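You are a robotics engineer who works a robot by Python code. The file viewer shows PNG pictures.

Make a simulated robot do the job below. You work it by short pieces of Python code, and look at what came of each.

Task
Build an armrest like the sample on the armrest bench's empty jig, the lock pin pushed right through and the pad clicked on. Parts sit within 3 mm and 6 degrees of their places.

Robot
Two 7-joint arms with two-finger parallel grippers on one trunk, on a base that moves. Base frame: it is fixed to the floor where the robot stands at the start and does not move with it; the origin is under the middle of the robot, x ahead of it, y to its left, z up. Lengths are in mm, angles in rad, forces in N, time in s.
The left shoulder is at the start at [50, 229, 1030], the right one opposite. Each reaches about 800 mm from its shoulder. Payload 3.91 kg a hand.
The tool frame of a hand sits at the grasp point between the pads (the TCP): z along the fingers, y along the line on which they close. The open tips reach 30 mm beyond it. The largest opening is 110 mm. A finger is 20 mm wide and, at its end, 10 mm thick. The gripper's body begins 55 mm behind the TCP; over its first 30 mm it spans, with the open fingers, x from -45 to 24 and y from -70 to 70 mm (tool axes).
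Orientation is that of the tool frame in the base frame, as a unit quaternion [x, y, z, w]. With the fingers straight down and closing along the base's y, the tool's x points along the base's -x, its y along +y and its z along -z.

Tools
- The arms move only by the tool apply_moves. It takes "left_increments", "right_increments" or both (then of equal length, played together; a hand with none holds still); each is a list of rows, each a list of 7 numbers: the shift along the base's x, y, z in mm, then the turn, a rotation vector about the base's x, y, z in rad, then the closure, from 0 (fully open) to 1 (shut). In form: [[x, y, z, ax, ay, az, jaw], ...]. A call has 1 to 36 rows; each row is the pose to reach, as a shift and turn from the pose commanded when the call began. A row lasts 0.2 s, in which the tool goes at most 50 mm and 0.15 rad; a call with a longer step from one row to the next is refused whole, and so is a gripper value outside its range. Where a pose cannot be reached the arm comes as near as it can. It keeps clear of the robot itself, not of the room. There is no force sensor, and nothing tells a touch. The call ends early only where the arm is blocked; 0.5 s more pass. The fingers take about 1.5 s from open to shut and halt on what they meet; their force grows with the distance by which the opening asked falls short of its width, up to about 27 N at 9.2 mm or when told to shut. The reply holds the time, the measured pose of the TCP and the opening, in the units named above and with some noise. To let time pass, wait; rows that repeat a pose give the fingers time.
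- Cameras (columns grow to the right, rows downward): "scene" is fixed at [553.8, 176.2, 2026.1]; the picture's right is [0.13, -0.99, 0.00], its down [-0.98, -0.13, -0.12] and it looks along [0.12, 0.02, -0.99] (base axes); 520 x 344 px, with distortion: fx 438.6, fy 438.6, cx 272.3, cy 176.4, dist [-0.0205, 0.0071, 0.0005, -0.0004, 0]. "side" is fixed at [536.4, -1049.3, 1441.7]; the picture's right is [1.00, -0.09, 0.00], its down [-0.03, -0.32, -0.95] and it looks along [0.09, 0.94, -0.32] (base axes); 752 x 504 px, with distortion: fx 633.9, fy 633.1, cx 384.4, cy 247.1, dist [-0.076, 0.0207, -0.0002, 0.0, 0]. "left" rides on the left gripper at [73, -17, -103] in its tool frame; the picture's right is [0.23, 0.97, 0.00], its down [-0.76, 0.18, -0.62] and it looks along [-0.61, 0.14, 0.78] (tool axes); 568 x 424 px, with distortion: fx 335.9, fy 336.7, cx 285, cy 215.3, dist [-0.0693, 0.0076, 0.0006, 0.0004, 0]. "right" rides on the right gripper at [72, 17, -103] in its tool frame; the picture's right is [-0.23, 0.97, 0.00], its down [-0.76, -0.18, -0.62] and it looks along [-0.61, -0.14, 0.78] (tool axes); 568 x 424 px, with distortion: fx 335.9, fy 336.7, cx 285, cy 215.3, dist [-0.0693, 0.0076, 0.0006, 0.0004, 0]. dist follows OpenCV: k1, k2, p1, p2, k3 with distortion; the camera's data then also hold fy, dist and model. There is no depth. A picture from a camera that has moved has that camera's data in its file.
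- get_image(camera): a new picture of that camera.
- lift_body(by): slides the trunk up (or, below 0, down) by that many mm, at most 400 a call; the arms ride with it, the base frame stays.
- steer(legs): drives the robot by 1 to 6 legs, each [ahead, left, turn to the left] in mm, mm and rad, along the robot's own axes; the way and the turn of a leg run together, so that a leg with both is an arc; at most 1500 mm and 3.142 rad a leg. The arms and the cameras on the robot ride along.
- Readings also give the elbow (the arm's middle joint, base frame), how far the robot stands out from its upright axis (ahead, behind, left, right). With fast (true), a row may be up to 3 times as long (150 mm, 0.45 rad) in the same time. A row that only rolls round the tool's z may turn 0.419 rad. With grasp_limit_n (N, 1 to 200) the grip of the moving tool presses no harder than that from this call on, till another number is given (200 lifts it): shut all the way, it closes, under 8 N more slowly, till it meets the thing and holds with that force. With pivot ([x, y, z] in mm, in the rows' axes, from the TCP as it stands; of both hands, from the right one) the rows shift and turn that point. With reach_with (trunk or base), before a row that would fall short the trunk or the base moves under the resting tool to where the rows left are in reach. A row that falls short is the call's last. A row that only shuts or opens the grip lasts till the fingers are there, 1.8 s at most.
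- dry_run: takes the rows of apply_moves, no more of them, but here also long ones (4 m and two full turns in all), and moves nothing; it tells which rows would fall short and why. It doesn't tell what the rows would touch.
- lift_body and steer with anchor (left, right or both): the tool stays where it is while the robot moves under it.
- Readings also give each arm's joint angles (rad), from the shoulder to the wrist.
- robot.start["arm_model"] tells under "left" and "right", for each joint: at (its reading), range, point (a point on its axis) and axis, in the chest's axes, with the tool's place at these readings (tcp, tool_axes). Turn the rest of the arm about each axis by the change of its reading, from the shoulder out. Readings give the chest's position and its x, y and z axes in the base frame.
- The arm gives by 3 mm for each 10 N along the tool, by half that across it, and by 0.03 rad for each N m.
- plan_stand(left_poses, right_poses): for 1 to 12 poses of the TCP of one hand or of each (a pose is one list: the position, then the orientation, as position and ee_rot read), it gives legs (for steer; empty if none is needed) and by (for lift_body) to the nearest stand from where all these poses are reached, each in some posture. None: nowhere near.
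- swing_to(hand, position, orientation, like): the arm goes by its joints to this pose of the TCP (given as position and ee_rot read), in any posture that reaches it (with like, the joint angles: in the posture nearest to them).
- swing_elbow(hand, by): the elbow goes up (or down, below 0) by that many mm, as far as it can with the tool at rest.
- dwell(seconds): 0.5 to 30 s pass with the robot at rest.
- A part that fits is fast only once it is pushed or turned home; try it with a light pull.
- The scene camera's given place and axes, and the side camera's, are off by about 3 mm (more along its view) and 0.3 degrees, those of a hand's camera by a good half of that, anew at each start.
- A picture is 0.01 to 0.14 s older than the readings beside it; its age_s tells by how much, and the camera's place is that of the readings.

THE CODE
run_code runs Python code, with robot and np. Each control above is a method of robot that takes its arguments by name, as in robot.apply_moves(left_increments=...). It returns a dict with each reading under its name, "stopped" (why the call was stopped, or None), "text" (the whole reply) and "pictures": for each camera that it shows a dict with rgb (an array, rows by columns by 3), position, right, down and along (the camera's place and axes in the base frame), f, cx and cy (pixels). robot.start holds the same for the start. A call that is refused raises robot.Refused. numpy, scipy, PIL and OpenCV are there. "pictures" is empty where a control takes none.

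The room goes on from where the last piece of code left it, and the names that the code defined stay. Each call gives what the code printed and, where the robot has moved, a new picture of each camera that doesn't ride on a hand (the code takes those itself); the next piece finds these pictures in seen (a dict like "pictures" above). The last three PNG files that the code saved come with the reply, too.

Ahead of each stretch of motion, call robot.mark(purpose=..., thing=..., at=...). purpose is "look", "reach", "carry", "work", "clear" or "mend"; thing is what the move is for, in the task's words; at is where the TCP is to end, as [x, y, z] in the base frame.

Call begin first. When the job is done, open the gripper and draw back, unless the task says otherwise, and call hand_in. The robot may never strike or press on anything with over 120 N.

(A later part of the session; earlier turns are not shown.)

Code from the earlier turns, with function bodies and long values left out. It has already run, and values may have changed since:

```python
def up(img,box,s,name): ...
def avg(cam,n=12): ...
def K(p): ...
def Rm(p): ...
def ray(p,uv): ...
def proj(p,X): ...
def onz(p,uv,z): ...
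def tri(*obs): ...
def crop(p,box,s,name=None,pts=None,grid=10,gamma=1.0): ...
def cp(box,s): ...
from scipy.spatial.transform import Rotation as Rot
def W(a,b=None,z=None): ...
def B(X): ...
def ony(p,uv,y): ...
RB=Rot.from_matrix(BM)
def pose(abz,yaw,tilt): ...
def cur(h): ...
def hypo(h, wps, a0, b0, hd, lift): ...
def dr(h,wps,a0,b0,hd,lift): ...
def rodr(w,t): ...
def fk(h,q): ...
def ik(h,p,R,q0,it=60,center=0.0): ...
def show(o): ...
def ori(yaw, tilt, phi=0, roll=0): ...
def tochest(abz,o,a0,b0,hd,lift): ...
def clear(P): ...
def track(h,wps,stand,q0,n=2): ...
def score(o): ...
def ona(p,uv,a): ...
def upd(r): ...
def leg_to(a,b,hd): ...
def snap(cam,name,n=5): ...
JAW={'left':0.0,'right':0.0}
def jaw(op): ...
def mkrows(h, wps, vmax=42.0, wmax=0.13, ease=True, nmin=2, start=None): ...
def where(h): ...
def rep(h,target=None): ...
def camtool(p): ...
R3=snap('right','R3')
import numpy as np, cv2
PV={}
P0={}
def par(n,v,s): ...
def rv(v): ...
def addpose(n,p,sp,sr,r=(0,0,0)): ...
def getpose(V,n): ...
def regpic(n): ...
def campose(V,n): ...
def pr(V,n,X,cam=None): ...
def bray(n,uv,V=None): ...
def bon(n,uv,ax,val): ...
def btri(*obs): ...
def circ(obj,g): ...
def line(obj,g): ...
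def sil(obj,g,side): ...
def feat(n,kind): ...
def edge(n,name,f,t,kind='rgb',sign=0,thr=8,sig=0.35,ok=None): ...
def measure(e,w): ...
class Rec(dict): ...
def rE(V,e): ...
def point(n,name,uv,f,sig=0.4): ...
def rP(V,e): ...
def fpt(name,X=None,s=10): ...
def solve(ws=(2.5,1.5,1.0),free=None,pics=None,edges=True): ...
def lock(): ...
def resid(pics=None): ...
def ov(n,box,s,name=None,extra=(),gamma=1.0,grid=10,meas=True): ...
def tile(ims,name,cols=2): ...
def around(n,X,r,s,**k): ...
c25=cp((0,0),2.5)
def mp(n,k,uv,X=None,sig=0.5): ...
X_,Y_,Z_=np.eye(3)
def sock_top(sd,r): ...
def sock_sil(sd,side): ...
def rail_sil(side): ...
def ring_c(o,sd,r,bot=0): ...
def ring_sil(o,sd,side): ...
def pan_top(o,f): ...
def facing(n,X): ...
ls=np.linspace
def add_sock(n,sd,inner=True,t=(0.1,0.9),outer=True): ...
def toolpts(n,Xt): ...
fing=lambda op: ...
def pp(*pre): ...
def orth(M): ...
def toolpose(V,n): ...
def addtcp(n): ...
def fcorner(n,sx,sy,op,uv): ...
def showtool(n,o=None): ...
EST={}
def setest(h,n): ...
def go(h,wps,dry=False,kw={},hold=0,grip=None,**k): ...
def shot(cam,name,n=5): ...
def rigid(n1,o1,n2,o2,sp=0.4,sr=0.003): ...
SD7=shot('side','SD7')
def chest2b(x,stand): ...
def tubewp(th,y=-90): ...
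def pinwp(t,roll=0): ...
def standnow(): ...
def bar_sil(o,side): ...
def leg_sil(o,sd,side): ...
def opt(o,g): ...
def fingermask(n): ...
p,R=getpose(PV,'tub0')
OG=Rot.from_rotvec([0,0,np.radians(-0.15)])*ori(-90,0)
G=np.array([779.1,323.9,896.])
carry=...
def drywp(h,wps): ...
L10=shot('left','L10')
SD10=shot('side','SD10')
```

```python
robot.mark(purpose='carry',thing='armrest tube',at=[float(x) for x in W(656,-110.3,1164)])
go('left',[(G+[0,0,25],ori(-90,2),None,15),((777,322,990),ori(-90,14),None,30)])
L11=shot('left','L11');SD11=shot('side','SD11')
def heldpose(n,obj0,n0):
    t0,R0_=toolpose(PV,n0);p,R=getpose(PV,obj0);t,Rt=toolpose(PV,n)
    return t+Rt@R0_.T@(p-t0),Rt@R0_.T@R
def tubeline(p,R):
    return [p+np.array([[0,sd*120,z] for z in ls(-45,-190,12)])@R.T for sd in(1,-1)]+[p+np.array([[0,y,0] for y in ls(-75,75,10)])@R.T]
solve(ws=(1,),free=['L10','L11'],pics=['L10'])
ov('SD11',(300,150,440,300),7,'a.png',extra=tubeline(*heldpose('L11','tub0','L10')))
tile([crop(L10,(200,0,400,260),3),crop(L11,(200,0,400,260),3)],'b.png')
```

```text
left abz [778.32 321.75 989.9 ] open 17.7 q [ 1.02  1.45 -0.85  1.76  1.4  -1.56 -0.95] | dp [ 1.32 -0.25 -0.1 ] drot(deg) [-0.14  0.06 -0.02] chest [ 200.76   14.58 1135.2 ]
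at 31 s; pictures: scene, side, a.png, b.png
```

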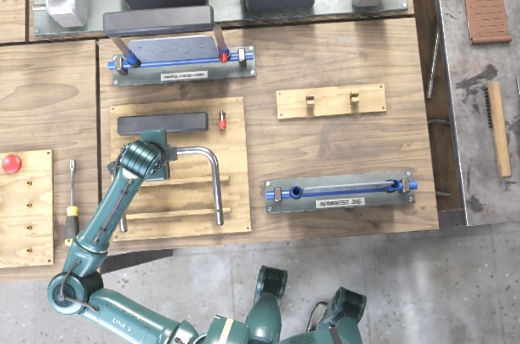

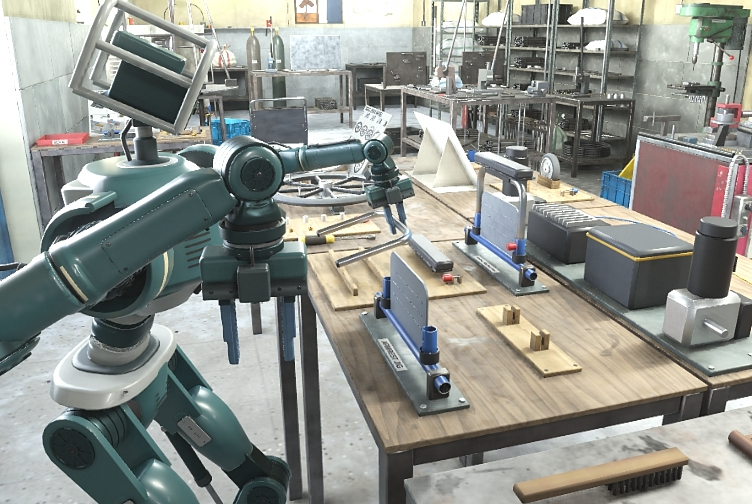

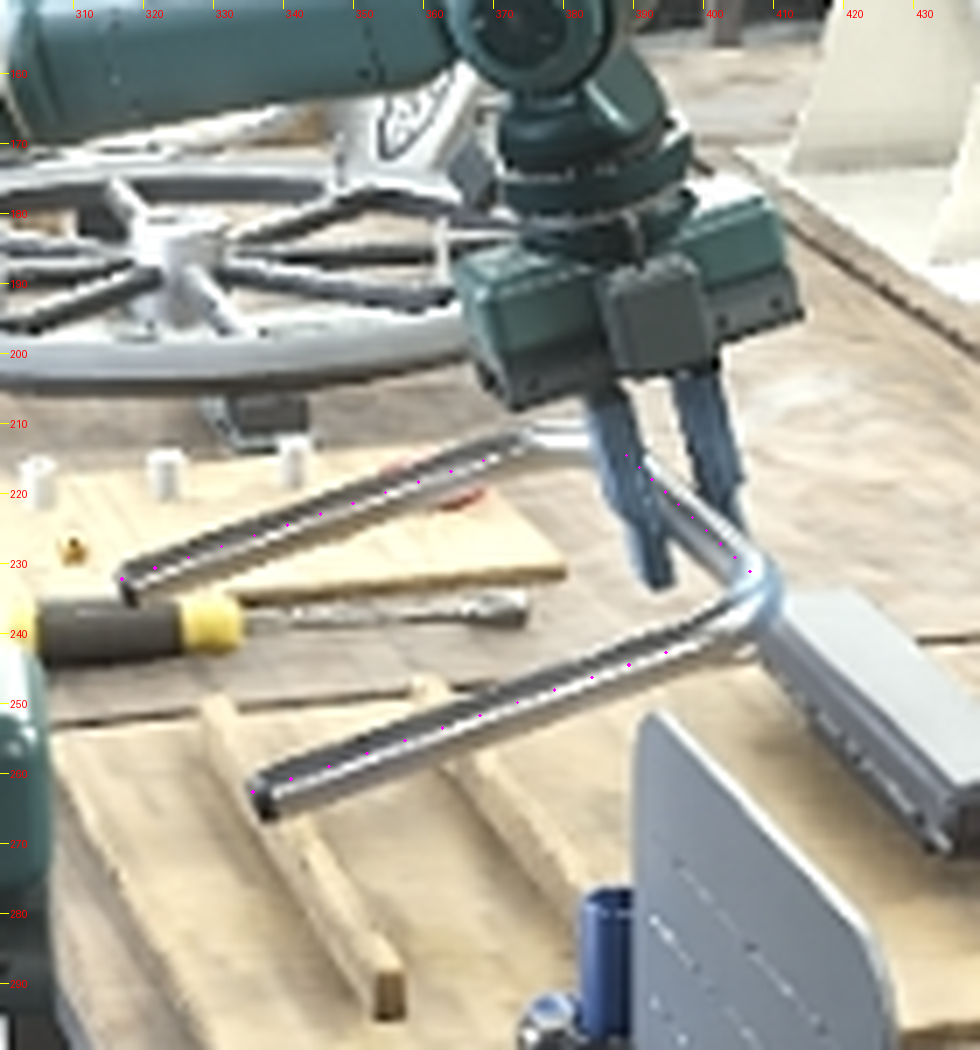

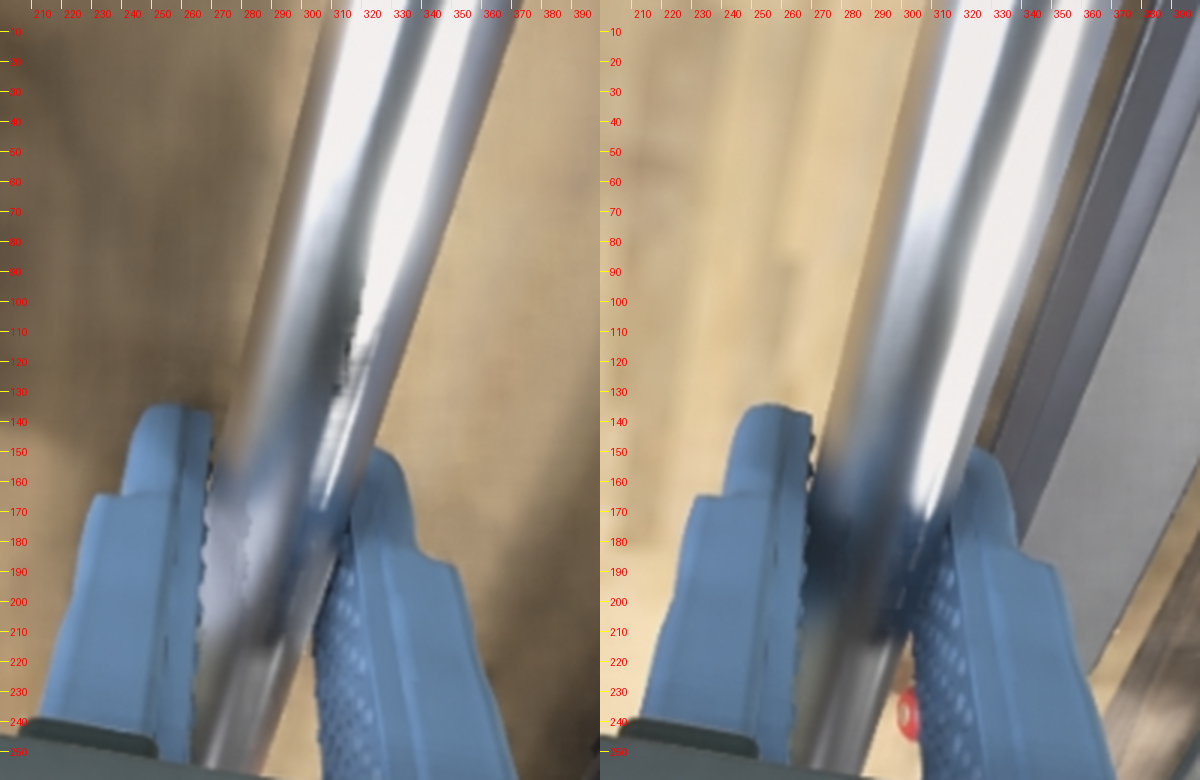

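```python
t0,R0_=toolpose(PV,'L10');p,R=getpose(PV,'tub0');rel_p=R0_.T@(p-t0);rel_R=R0_.T@R
print('in hand',rel_p)
Rh=Rot.from_matrix(np.eye(3)@rel_R.T);th=np.array([663.9,-110.3,966+190+7])-Rh.apply(rel_p)
print(th,np.degrees((Rh*ori(-90,90).inv()).as_rotvec()))
carry=[((785,250,1120),ori(-90,50)),((770,100,1215),ori(-90,80)),((720,-80,1230),ori(-90,90)),((668,th[1],1212),Rh),(th,Rh,None,20)]
rows=mkrows('left',carry,start=EST['left']);p0,r0=EST['left']
def boxd(P,lo,hi): return np.linalg.norm(np.maximum(0,np.maximum(np.array(lo)-P,P-np.array(hi))),axis=1).min()
for r in rows:
    t=B(p0+r[:3]);Rt=(RB.inv()*Rot.from_rotvec(r[3:6])*r0).as_matrix();P=np.vstack(tubeline(t+Rt@rel_p,Rt@rel_R))
    print(t.round(),'panel %.0f jig %.0f'%(boxd(P,(662,-214,900),(666,-6,1032))-9.5,boxd(P,(650,-310,850),(678,90,966))),end=' | ')
print(len(rows),robot.dry_run(left_increments=rows)['text'])
```

```text
in hand [1.48 0.42 8.1 ]
[ 655.8  -111.78 1162.59] [-0.23  0.07 -0.01]
[ 779.  320. 1002.] panel 198 jig 112 | [ 782.  311. 1030.] panel 189 jig 103 | [ 784.  297. 1056.] panel 176 jig 90 | [ 785.  281. 1081.] panel 160 jig 73 | [ 785.  262. 1105.] panel 141 jig 54 | [ 785.  242. 1129.] panel 121 jig 35 | [ 784.  213. 1155.] panel 96 jig 27 | [ 781.  178. 1181.] panel 71 jig 51 | [ 777.  140. 1202.] panel 59 jig 73 | [ 770.  102. 1215.] panel 69 jig 89 | [ 762.   64. 1220.] panel 69 jig 92 | [ 752.   23. 1224.] panel 66 jig 93 | [ 741.  -19. 1228.] panel 62 jig 93 | [ 729.  -56. 1230.] panel 57 jig 91 | [ 715.  -87. 1229.] panel 48 jig 86 | [ 675. -110. 1217.] panel 13 jig 61 | [ 663. -112. 1202.] panel 7 jig 46 | [ 658. -112. 1184.] panel 6 jig 28 | [ 656. -112. 1169.] panel 6 jig 14 | [ 656. -112. 1163.] panel 6 jig 7 | 20 every row is in reach
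at 31 s; pictures: scene, side
```

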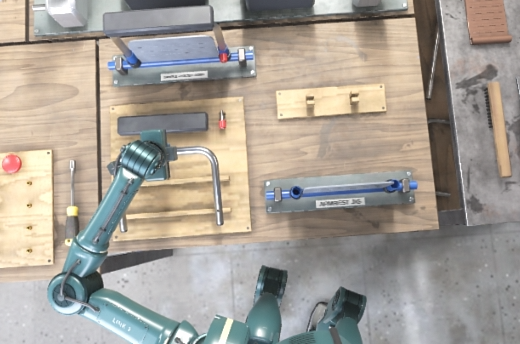

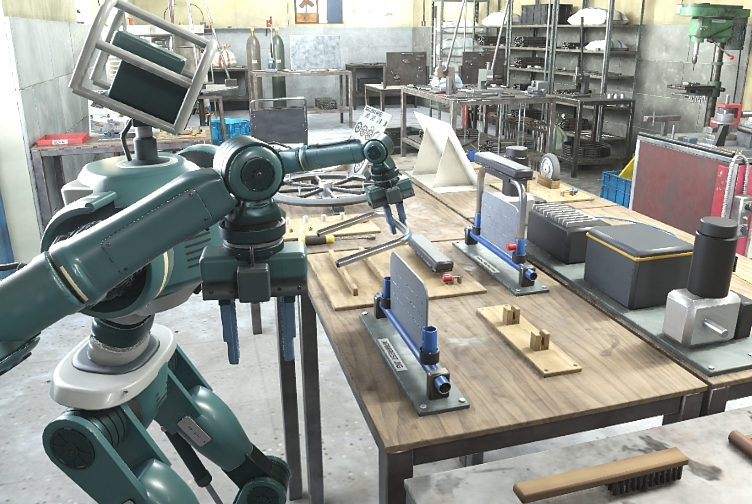

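```python
carry=[((785,250,1120),ori(-90,50)),((770,100,1215),ori(-90,80)),((712,-85,1232),Rh),((664,th[1],1218),Rh,None,30),(th,Rh,None,20)]
go('left',carry)
L12=shot('left','L12');SD12=shot('side','SD12');SC12=shot('scene','SC12')
ex=tubeline(*heldpose('L12','tub0','L10'))
ov('SD12',(350,170,470,370),6,'a.png',extra=ex);ov('SC12',(255,130,440,222),8,'b.png',extra=ex);crop(L12,(0,0,568,300),2.5,'c.png',grid=50)
```

```text
left abz [ 656.11 -112.17 1161.7 ] open 17.7 q [ 2.16  0.1  -1.96  2.05  0.7  -2.    0.57] | dp [ 0.31 -0.4  -0.89] drot(deg) [-0.05  0.02 -0.23] chest [ 200.62   14.41 1134.7 ]
at 36 s; pictures: scene, side, a.png, b.png, c.png
```

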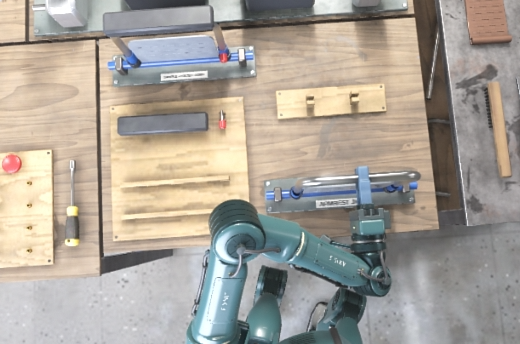

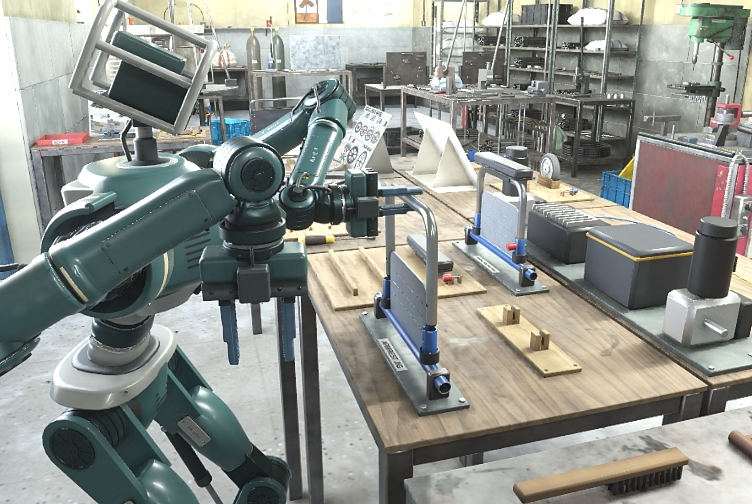

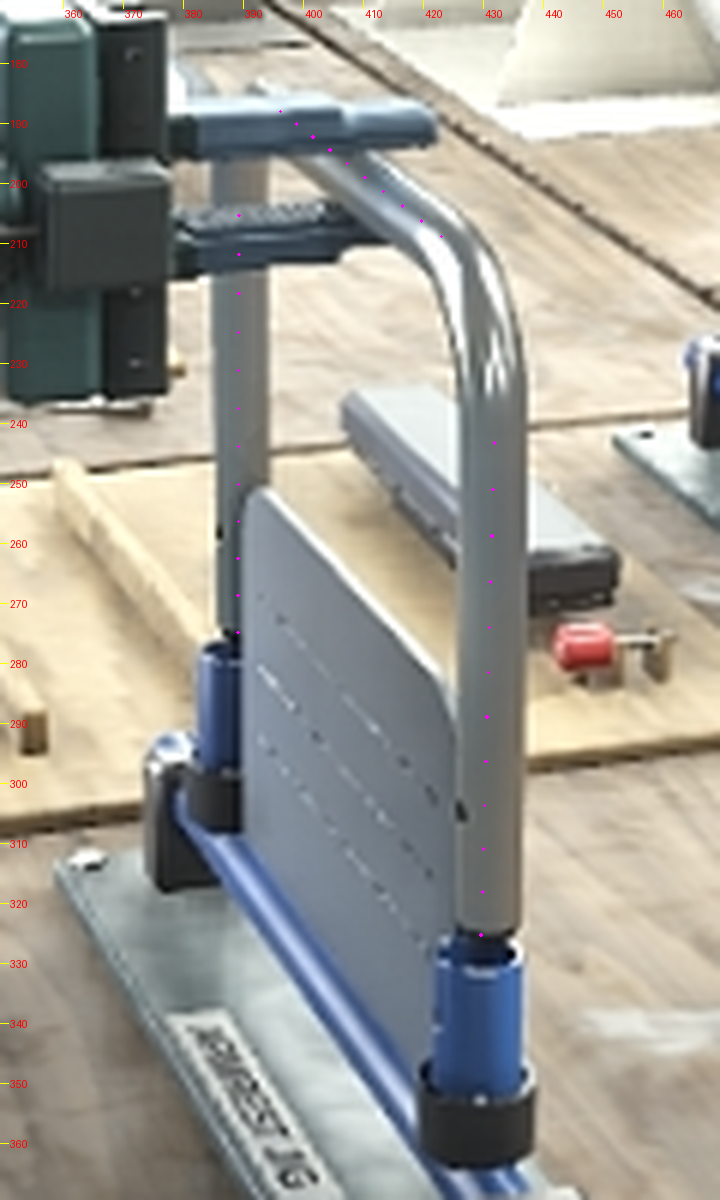

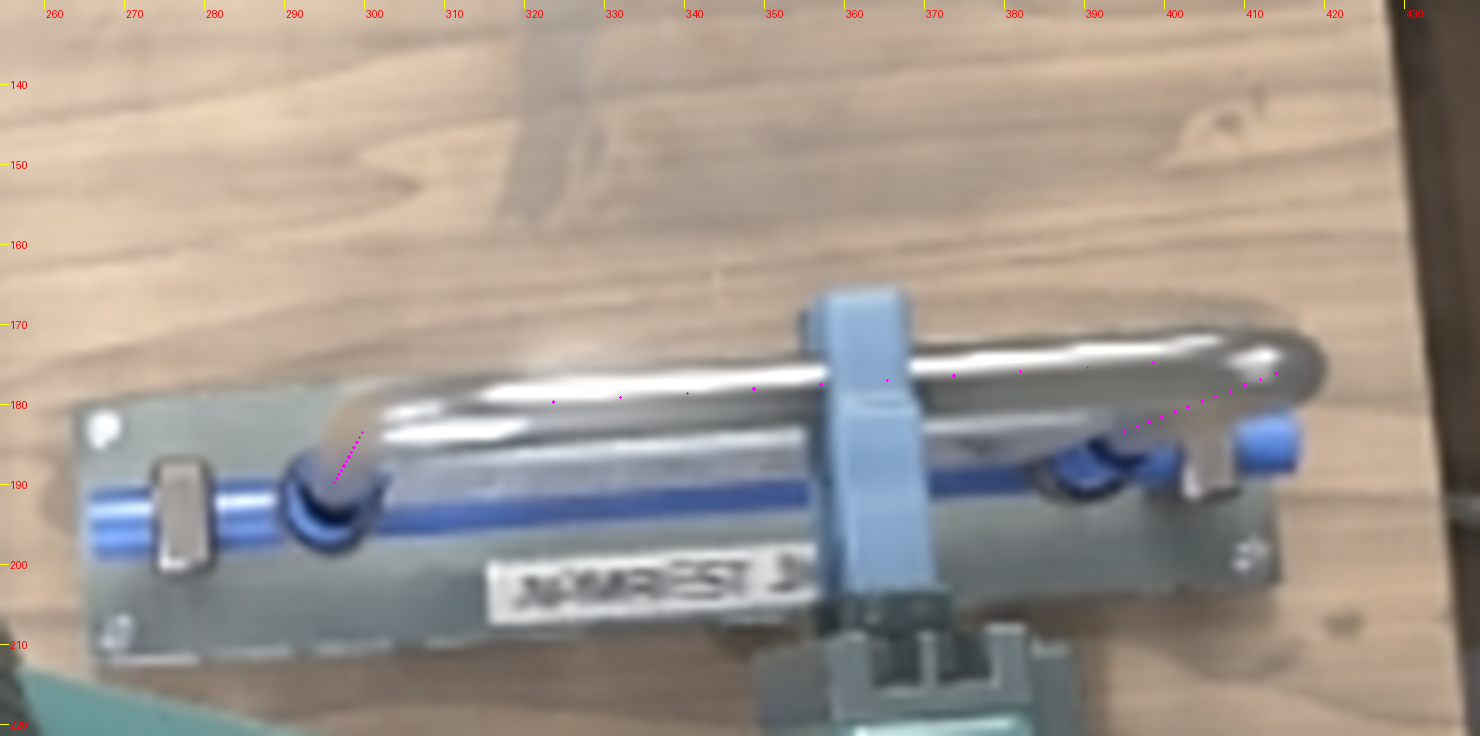

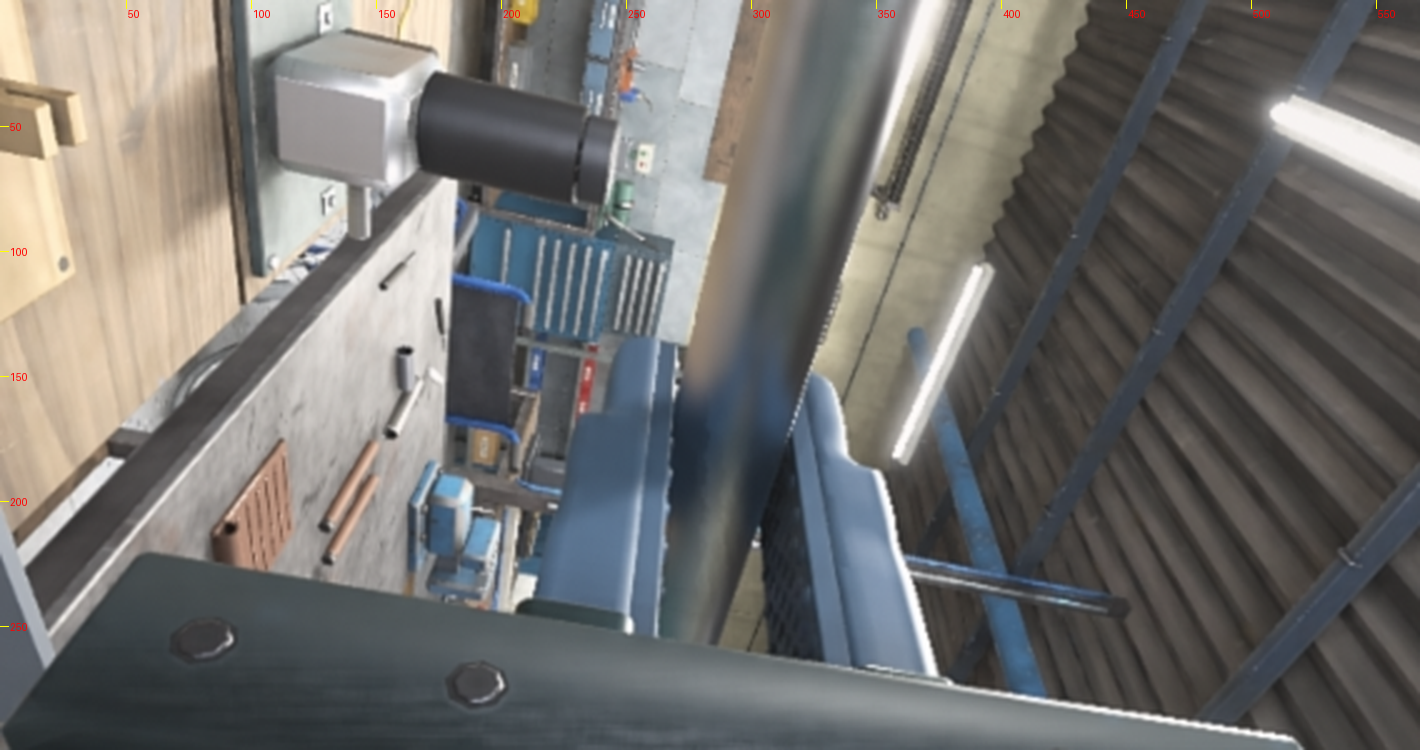

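```python
lock()
p,R=heldpose('L12','tub0','L10');addpose('tub1',p,3,0.015,r=Rot.from_matrix(R).as_rotvec())
mp('L12','standFR',c25(63,264))
for side in(-1,1):
    edge('SD12','legR%d'%side,leg_sil('tub1',-1,side),ls(0.03,1,24),'rgb',thr=6,ok=(lambda u,v:(u>431)|(v<280)))
    edge('SD12','legL%d'%side,leg_sil('tub1',1,side),ls(0.2,1,20),'rgb',thr=6,ok=lambda u,v:(v>217)&((u<388)|(v<248)))
    edge('SC12','bar%d'%side,bar_sil('tub1',side),ls(0,1,20),'rgb',thr=4,sig=0.8,ok=lambda u,v:(u<352)|(u>373))
    for n,o in (('L10','tub0'),('L12','tub1')): edge(n,'bar%d'%side,bar_sil(o,side),ls(0.5,0.9,20),'rgb',thr=4,sig=0.8,ok=lambda u,v:v<135)
def bend(o,sd,side,rb=40):
    def f(V,oc,t):
        p,R=getpose(V,o);a=np.radians(t);r=V['g.rb']
        c=np.c_[0*a,sd*(V['g.tsp']/2-r+r*np.sin(a)),-r+r*np.cos(a)]@R.T+p;d=np.c_[0*a,sd*np.cos(a),-np.sin(a)]@R.T
        v=oc-c;w=np.cross(d,v);w/=np.linalg.norm(w,axis=1)[:,None];return c+side*V['g.tr']*w
    return f
par('g.rb',40,4)
for n in ('L8','L9','R2','L1'):
    for sd in(-1,1):
        for side in(-1,1): edge(n,'bend%d%d'%(sd,side),bend('tub0',sd,side),ls(5,85,10),'rgb',thr=8,sig=0.5,ok=fingermask(n))
solve(ws=(3,2),free=['g.rb'],pics=['L8','L9','R2','L1'])
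for side in(-1,1): edge('SD12','bend%d'%side,bend('tub1',-1,side),ls(20,85,10),'rgb',thr=8,sig=0.5)
rigid('L10','tub0','L12','tub1',0.5,0.01)
solve(ws=(1.5,1.0));pp('jig','tub0','tub1','g.t','g.rb');resid(['SD12','SC12','L12','L10']);showtool('L12',Rh)
p,R=getpose(PV,'tub1');j,Rj=getpose(PV,'jig')
for sd in(1,-1): print(sd,p+R@[0,sd*120,-190]-(j+Rj@[0,sd*120,0]))
ring=lambda sd,z,r:p+np.array([[r*np.cos(a),sd*120+r*np.sin(a),z] for a in ls(0,6.28,14)])@R.T
ex=[ring(sd,-186,9.5) for sd in(1,-1)]
tile([around('SD12',j+[0,120,20],24,10,extra=ex),around('SD12',j+[0,-120,20],24,10,extra=ex),around('SC12',j+[0,120,10],14,17,extra=ex),ov('SC12',(382,160,430,200),10,extra=ex+[bend('tub1',-1,s)(PV,campose(PV,'SC12')[0],ls(0,90,16)) for s in(1,-1)])],'a.png',2)
```

```text
jig.x=663.94(0.28) jig.rx=0.01(0.03) jig.y=-110.28(0.30) jig.ry=0.00(0.03) jig.z=966.17(0.55) jig.rz=0.01(0.05)
tub0.x=778.94(0.32) tub0.rx=0.05(0.10) tub0.y=323.99(0.33) tub0.ry=89.89(0.12) tub0.z=888.44(0.57) tub0.rz=-0.13(0.14)
tub1.x=664.06(0.47) tub1.rx=0.01(0.35) tub1.y=-111.16(0.84) tub1.ry=-0.80(0.18) tub1.z=1161.94(0.55) tub1.rz=-0.24(0.10)
g.tr=9.21(0.04) g.tl=190.00(0.00) g.th=150.68(0.43) g.tsp=239.83(0.32) g.tcap=4.00(0.00)
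g.rb=39.29(0.35)
SD12/legR-1 n24/24 m0.04 s0.19; SD12/legL-1 n11/20 m0.03 s0.05; SC12/bar-1 n13/20 m0.22 s0.15; L10/bar-1 n5/20 m0.23 s0.02; SD12/legR1 n11/24 m-0.03 s0.44; SD12/legL1 n20/20 m0.03 s0.17; SC12/bar1 n1/20 m0.07 s0.00; L10/bar1 n11/20 m-0.08 s0.11; L12/bar1 n4/20 m-0.14 s0.21; SD12/bend-1 n10/10 m-0.07 s0.08; SD12/bend1 n8/10 m0.10 s0.63; L12/standFR [-0.27 -0.09]; 

tool L12 [ 656.38 -112.5  1161.46] [ 0.02  0.03 -0.24]
1 [ 3.27 -0.86  5.79]
-1 [ 2.24 -0.86  5.78]
at 36 s; pictures: a.png
```

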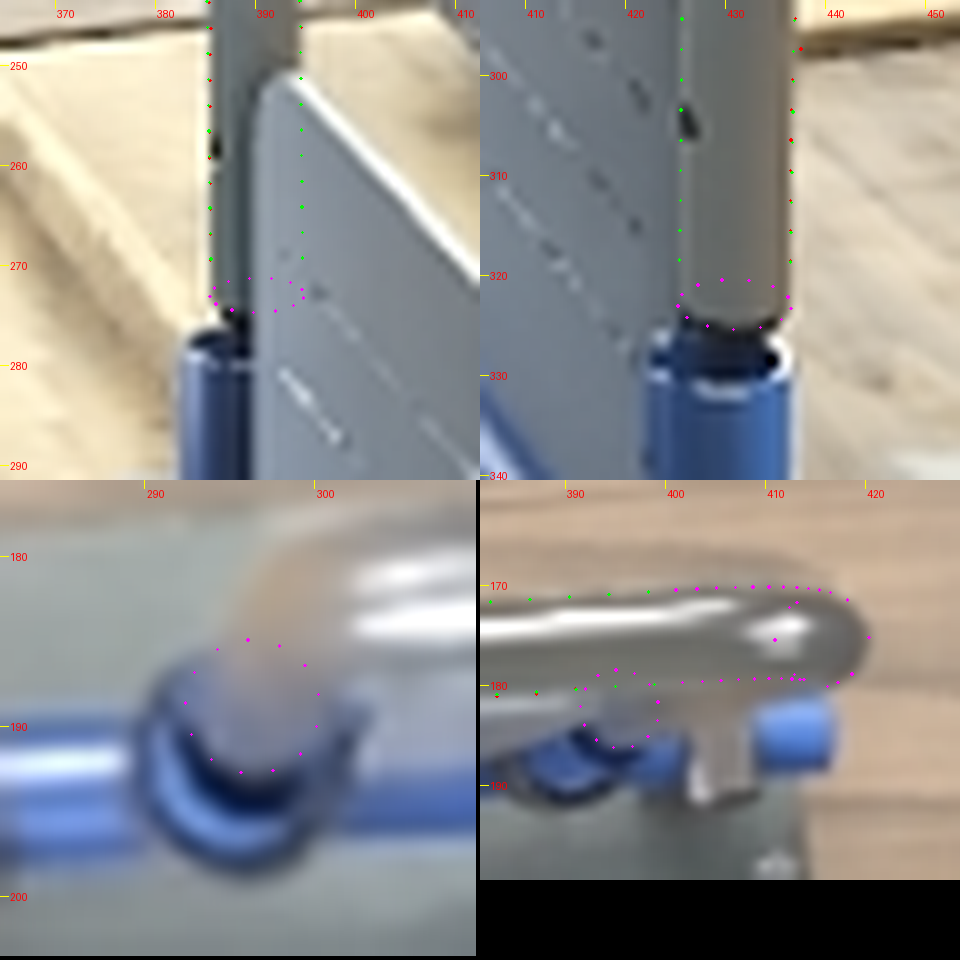

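```python
setest('left','L12');t,Rt=toolpose(PV,'L12');p,R=getpose(PV,'tub1')
rel_p=Rt.T@(p-t);rel_R=Rt.T@R
Rh=Rot.from_matrix(rel_R.T)
def tubeat(z): return np.array([663.95,-110.3,z])-Rh.apply(rel_p)
drywp('left',[(tubeat(1159),Rh),(tubeat(1146),Rh),(tubeat(1095),Rh)])
robot.mark(purpose='carry',thing='armrest tube',at=[float(x) for x in W(tubeat(1097))])
go('left',[(tubeat(1159),Rh,None,1.5),(tubeat(1146),Rh,None,4)],ease=False)
SD13=shot('side','SD13');L13=shot('left','L13')
ex=tubeline(*heldpose('L13','tub1','L12'))
ov('SD13',(350,170,470,370),6,'a.png',extra=ex)
```

```text
every row is in reach
left abz [ 655.44 -111.43 1146.6 ] open 17.7 q [ 2.28  0.01 -2.09  2.05  0.84 -1.9   0.73] | dp [-0.83  0.24  0.97] drot(deg) [ 0.05 -0.19  0.17] chest [ 200.85   15.07 1134.2 ]
at 37 s; pictures: scene, side, a.png
```

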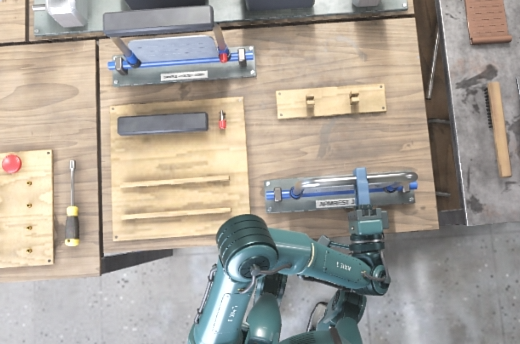

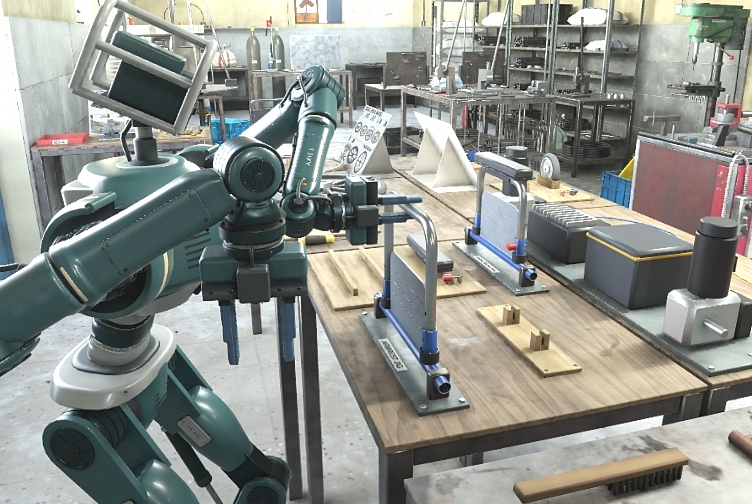

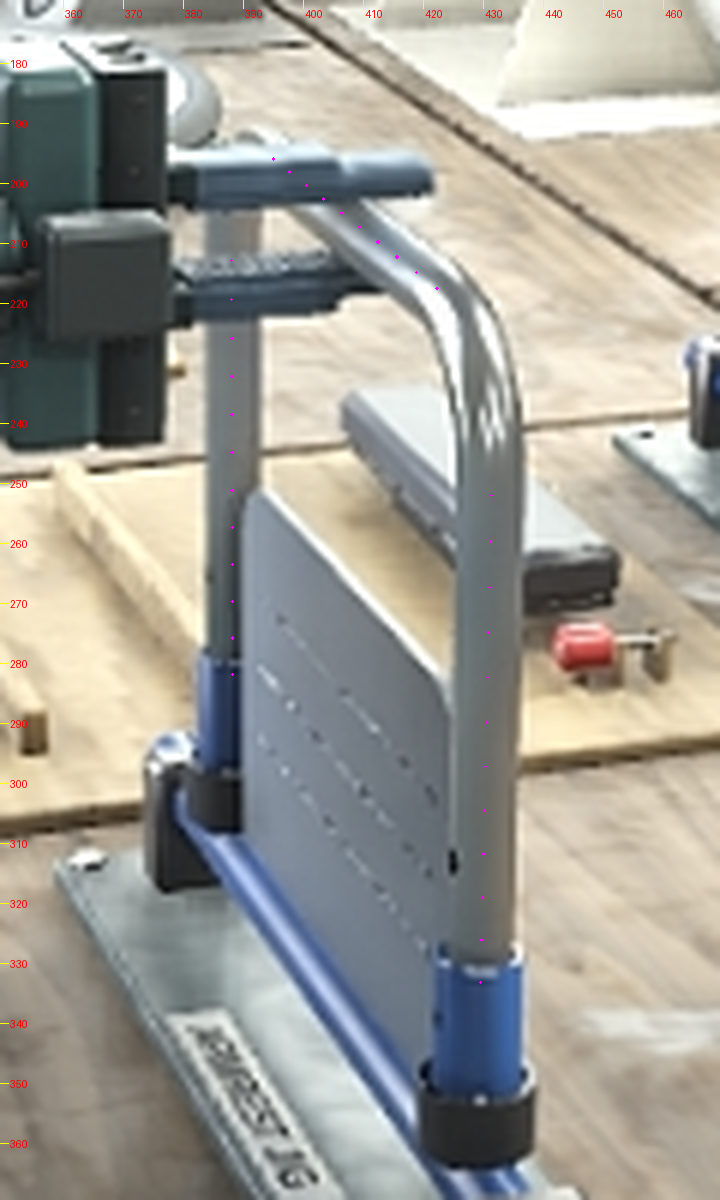

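```python
print('hole far side',bon('R3',(53+ (1203-896)/8-8+0.0,0),0,676.2) if 0 else '')
tile([crop(R3,(72,242,96,266),20,grid=5),crop(SD7,(414,330,438,354),20,grid=5)],'a.png')
I=R3['f32'].mean(2)[248:260,78:90];w=np.clip(np.median(I)-I-10,0,None);vv,uu=np.mgrid[248:260,78:90];uv=((w*uu).sum()/w.sum(),(w*vv).sum()/w.sum());print(uv,bon('R3',uv,0,675.8))
lock()
addpose('tubS',(1042,287.5,1097),(3,0.5,4),0.002)
for side in(-1,1):
    edge('SD7','SlegR%d'%side,leg_sil('tubS',-1,side),ls(0.03,0.5,14),'rgb',thr=6)
    edge('SD7','Sbend%d'%side,bend('tubS',-1,side),ls(25,85,10),'rgb',thr=8,sig=0.5)
solve(ws=(2,1.5,1),free=['tubS'],pics=['SD7']);pp('tubS')
ov('SD7',(465,145,545,255),9,'b.png')
```

```text
hole far side 
(np.float64(83.56198400772769), np.float64(253.48995981658388)) [ 675.8  -229.9   947.77]
tubS.x=1041.38(0.48) tubS.rx=-0.00(0.11) tubS.y=287.52(0.50) tubS.ry=0.00(0.11) tubS.z=1097.31(1.28) tubS.rz=-0.00(0.11)
at 37 s; pictures: a.png, b.png
```

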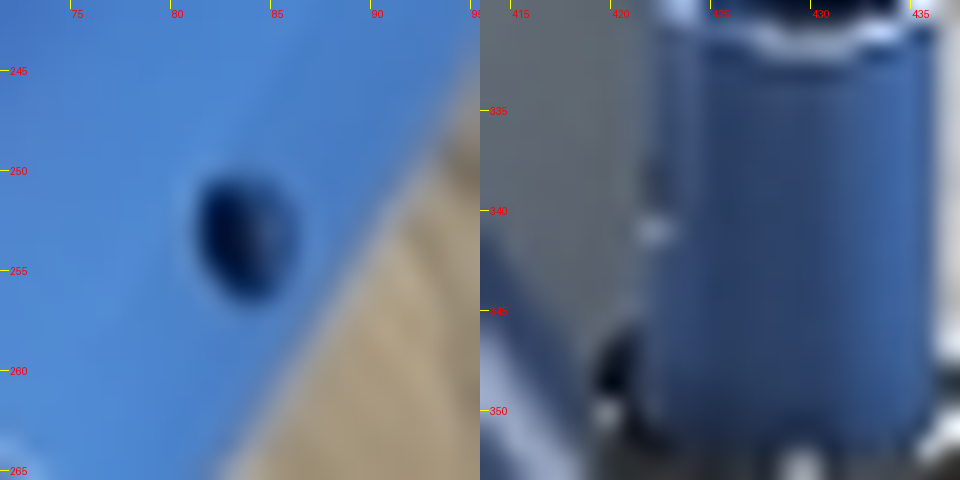

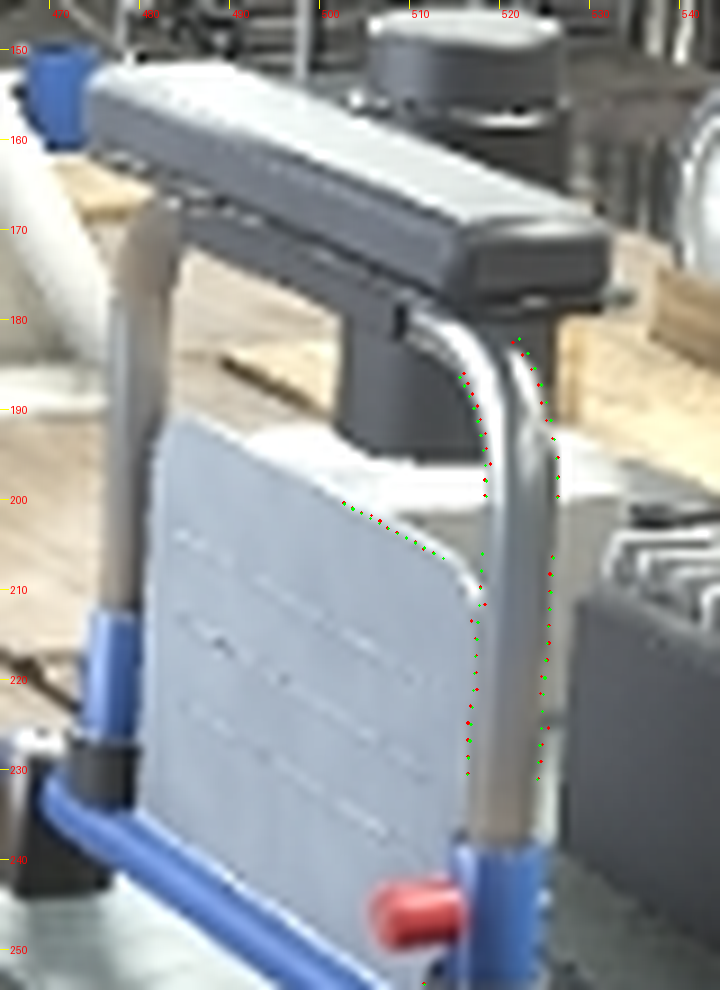

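```python
go('left',[(tubeat(1106),Rh,None,12),(tubeat(1095.5),Rh,None,5)])
SD14=shot('side','SD14');L14=shot('left','L14');SC14=shot('scene','SC14')
lock()
addpose('tub2',(663.95,-110.3,1098),(1,0.5,4),(0.003,0.01,0.003))
for side in(-1,1):
    edge('SD14','legR%d'%side,leg_sil('tub2',-1,side),ls(0.03,0.6,14),'rgb',thr=6,ok=(lambda u,v:(u>431)|(v<280)))
    edge('SD14','bend%d'%side,bend('tub2',-1,side),ls(5,85,14),'rgb',thr=8,sig=0.5)
solve(ws=(2,1.5,1),free=['tub2'],pics=['SD14']);pp('tub2');showtool('L14',Rh);print(heldpose('L14','tub1','L12')[0])
ov('SD14',(350,200,470,370),7,'a.png')
```

```text
left abz [ 654.24 -111.3  1098.8 ] open 17.7 q [ 2.26 -0.11 -2.23  2.04  0.88 -1.85  0.92] | dp [-2.03  0.38  3.67] drot(deg) [ 0.16 -0.31  0.17] chest [ 200.66   15.11 1134.7 ]
tub2.x=663.58(0.54) tub2.rx=-0.00(0.17) tub2.y=-110.24(0.49) tub2.ry=0.11(0.31) tub2.z=1098.96(1.33) tub2.rz=-0.03(0.16)

tool L14 [ 654.61 -112.22 1097.06] [ 0.25 -0.33  0.21]
[ 662.28 -110.82 1097.47]
at 39 s; pictures: scene, side, a.png
```

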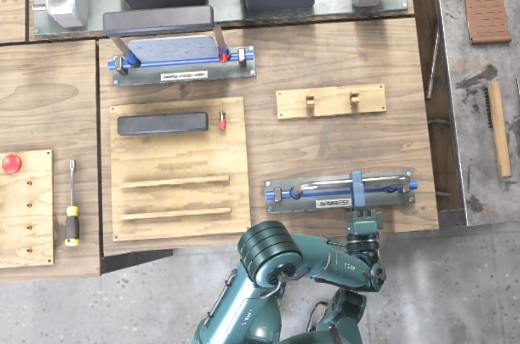

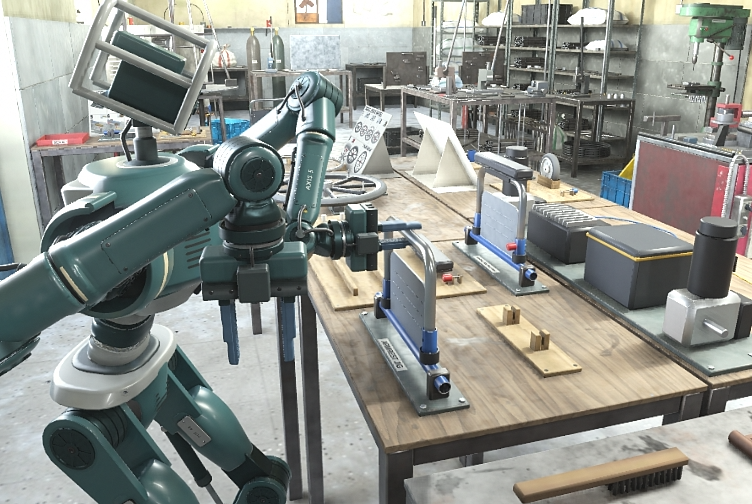

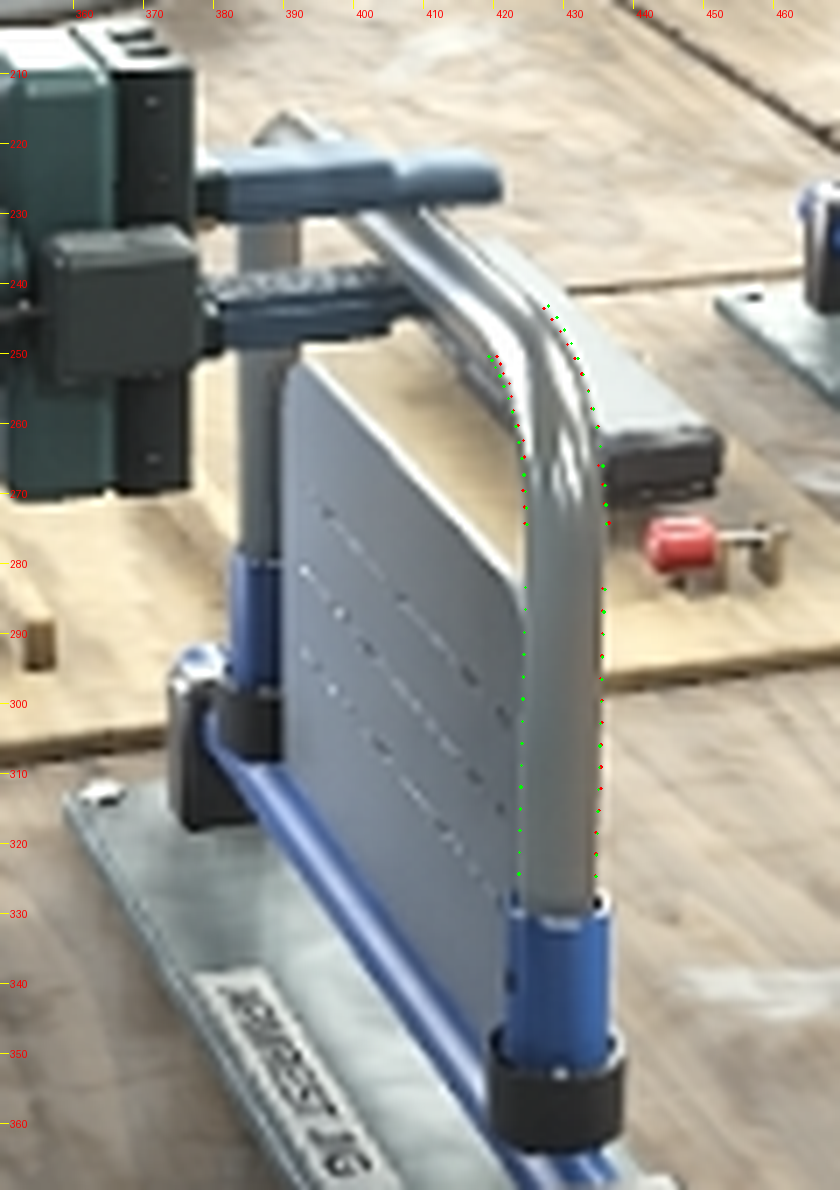

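```python
pc=np.array([874,188.5,876])
addpose('pin0',(876,188.6,876),3,(0.0001,0.02,0.02))   # origin: head's front face, x along the shank
for k,v,s in (('hr',9,1.5),('hl',21,3),('sr',3,0.5),('sl',29,3)): par('g.'+k,v,s)
def head_sil(o,side): return sil(o,lambda V:((-V['g.hl']+5,0,0),(-2,0,0),V['g.hr']),side)
def shank_sil(o,side): return sil(o,lambda V:((3,0,0),(V['g.sl']-6,0,0),V['g.sr']),side)
tile([around(n,pc,r,240/r,grid=5) for n,r in (('L9',30),('L8',22),('R1',22),('L1',25),('SD14',14),('L11',25))],'a.png',3)
```

```text
at 39 s; pictures: a.png
```

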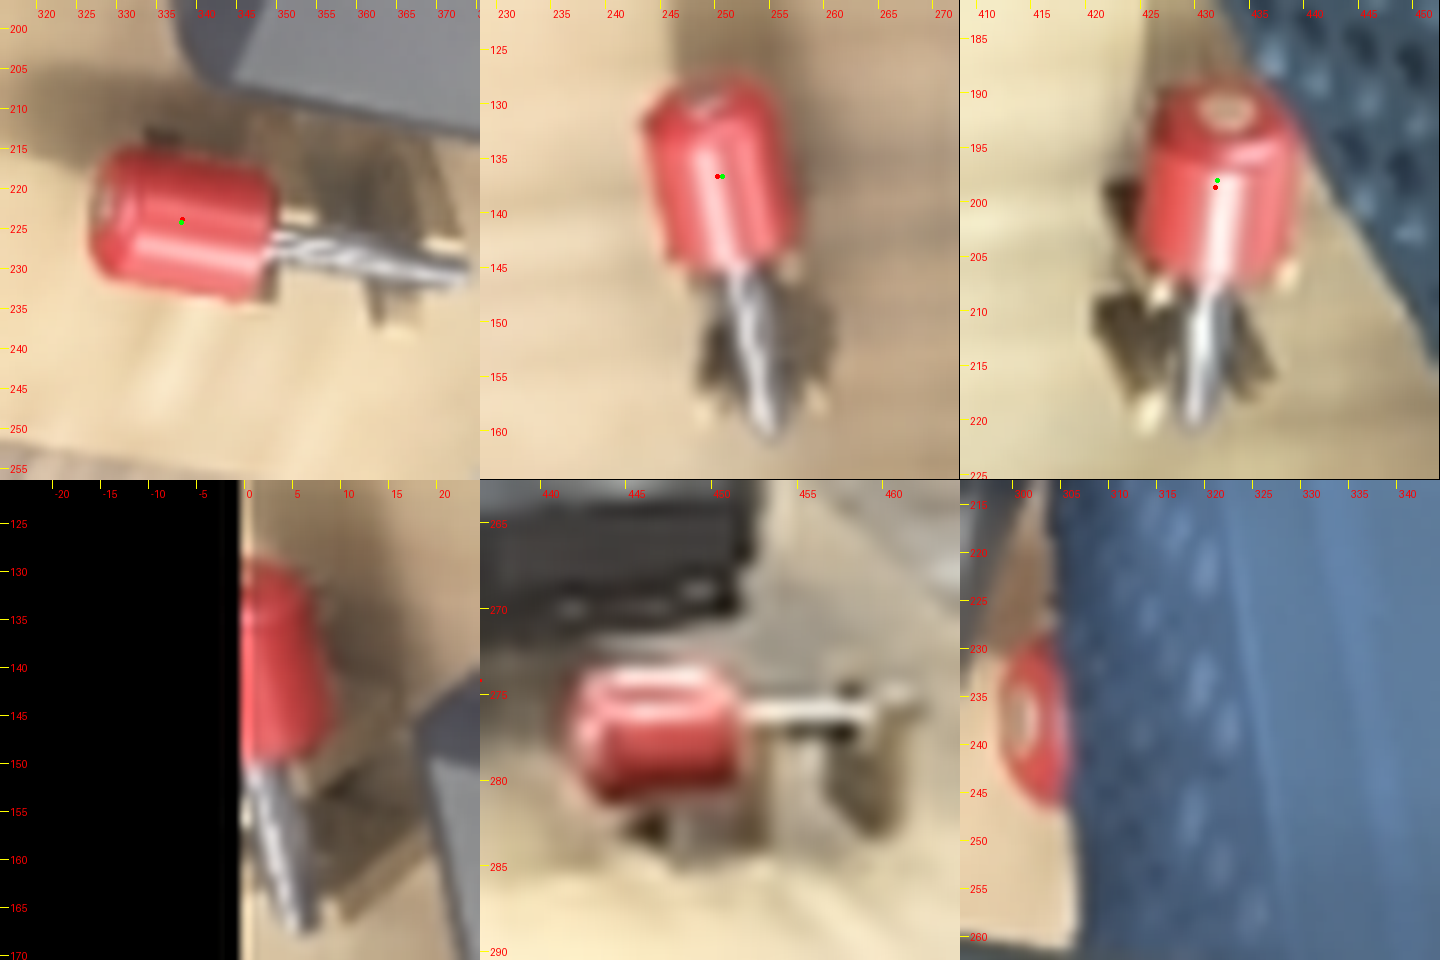

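```python
def pin_c(o,x,r): return circ(o,lambda V:((x(V),0,0),r(V),Y_,Z_))
def addpin(n,o,head=True,shank=True,front=None,ok=None):
    for side in(-1,1):
        if head: edge(n,o+'h%d'%side,head_sil(o,side),ls(0,1,8),'red',thr=6,ok=ok)
        if shank: edge(n,o+'s%d'%side,shank_sil(o,side),ls(0,1,8),'blue',thr=3,sig=0.6,ok=ok)
for n in ('L9','L8','R1','SD14','SC14'): addpin(n,'pin0',shank=n in('L9','L8','R1'))
for n in ('L9','L8','R1','L1'):
    edge(n,'pin0f',pin_c('pin0',lambda V:0,lambda V:V['g.hr']-0.5),ls(50,130,7) if n!='L9' else ls(20,110,7),'red',thr=6,sig=0.5)
rear=opt('pin0',lambda V:(-V['g.hl'],0,0));tip=opt('pin0',lambda V:(V['g.sl'],0,0))
point('R1','pinrear',(432.8,191.4),rear,0.4);point('L9','pinrear',(328.6,222.3),rear,0.6);point('L8','pinrear',(249.0,129.4),rear,0.5)
point('L9','pintip',(373.6,231.2),tip,0.5);point('L8','pintip',(255.3,160.0),tip,0.6);point('R1','pintip',(429.9,220.3),tip,0.6);point('L1','pintip',(6.2,166.8),tip,0.7)
solve(ws=(2,1.2,1),free=['pin0','g.h','g.s']);pp('pin0','g.h','g.s')
tile([around(n,pc,r,240/r,grid=5) for n,r in (('L9',30),('L8',22),('R1',22),('L1',25),('SD14',14),('SC14',14))],'a.png',3)
```

```text
pin0.x=874.12(0.19) pin0.rx=-0.00(0.01) pin0.y=189.89(0.08) pin0.ry=-1.07(0.56) pin0.z=876.94(0.14) pin0.rz=0.76(0.34)
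g.holez=-18.00(0.00) g.holer=3.60(0.00) g.hr=8.81(0.07) g.hl=20.93(0.45)
g.sp=239.64(0.09) g.sr=2.78(0.13) g.sl=29.13(0.50)
at 39 s; pictures: a.png
```

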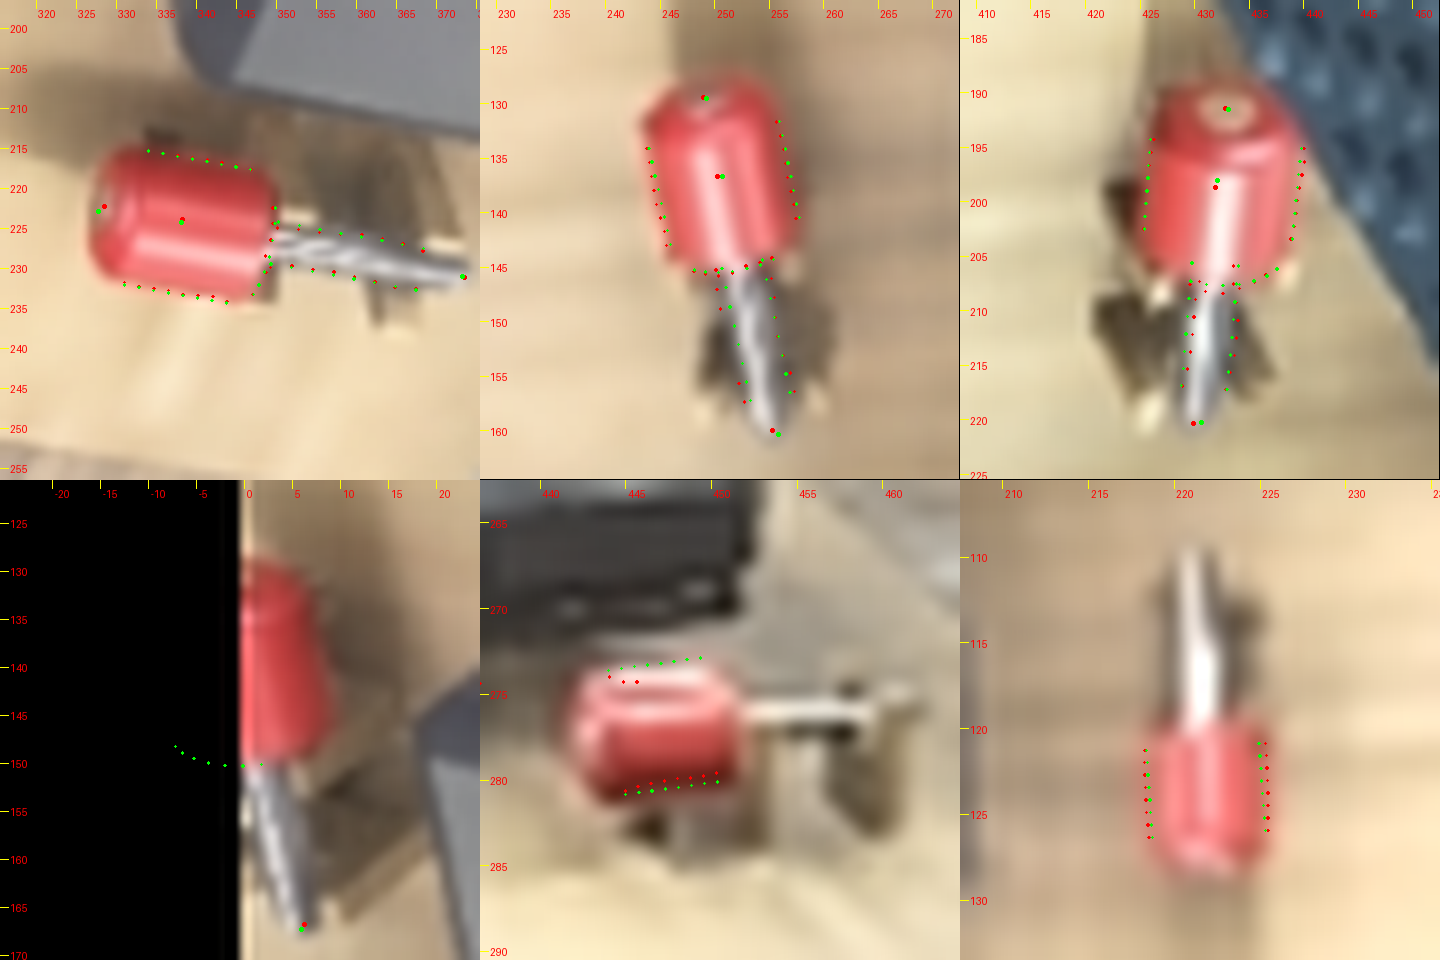

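```python
TT=28;tt=np.radians(TT);U=np.array([np.sin(tt),0,-np.cos(tt)]);OP=ori(0,TT)
GP=np.array([850.8,189.9,893.7])
EST['left']=(W(tubeat(1095.5)+[-1,0,0]),RB*Rh)
topin=[((612,-111,1110),ori(-90,80),50,25),((605,-10,1135),ori(-60,60)),((650,130,1110),ori(-25,40)),((750,185,1020),OP,30),(GP-55*U,OP,30,30)]
tosock=[(GP,OP),(GP+[-5,0,30],OP),((730,170,990),OP),((610,90,1010),OP),((585,-60,1000),OP),((585,-215,970),OP),((594,-230,964),OP),((630,-230,964),OP)]
drywp('left',topin+tosock)
```

```text
every row is in reach
at 39 s; pictures: scene, side
```

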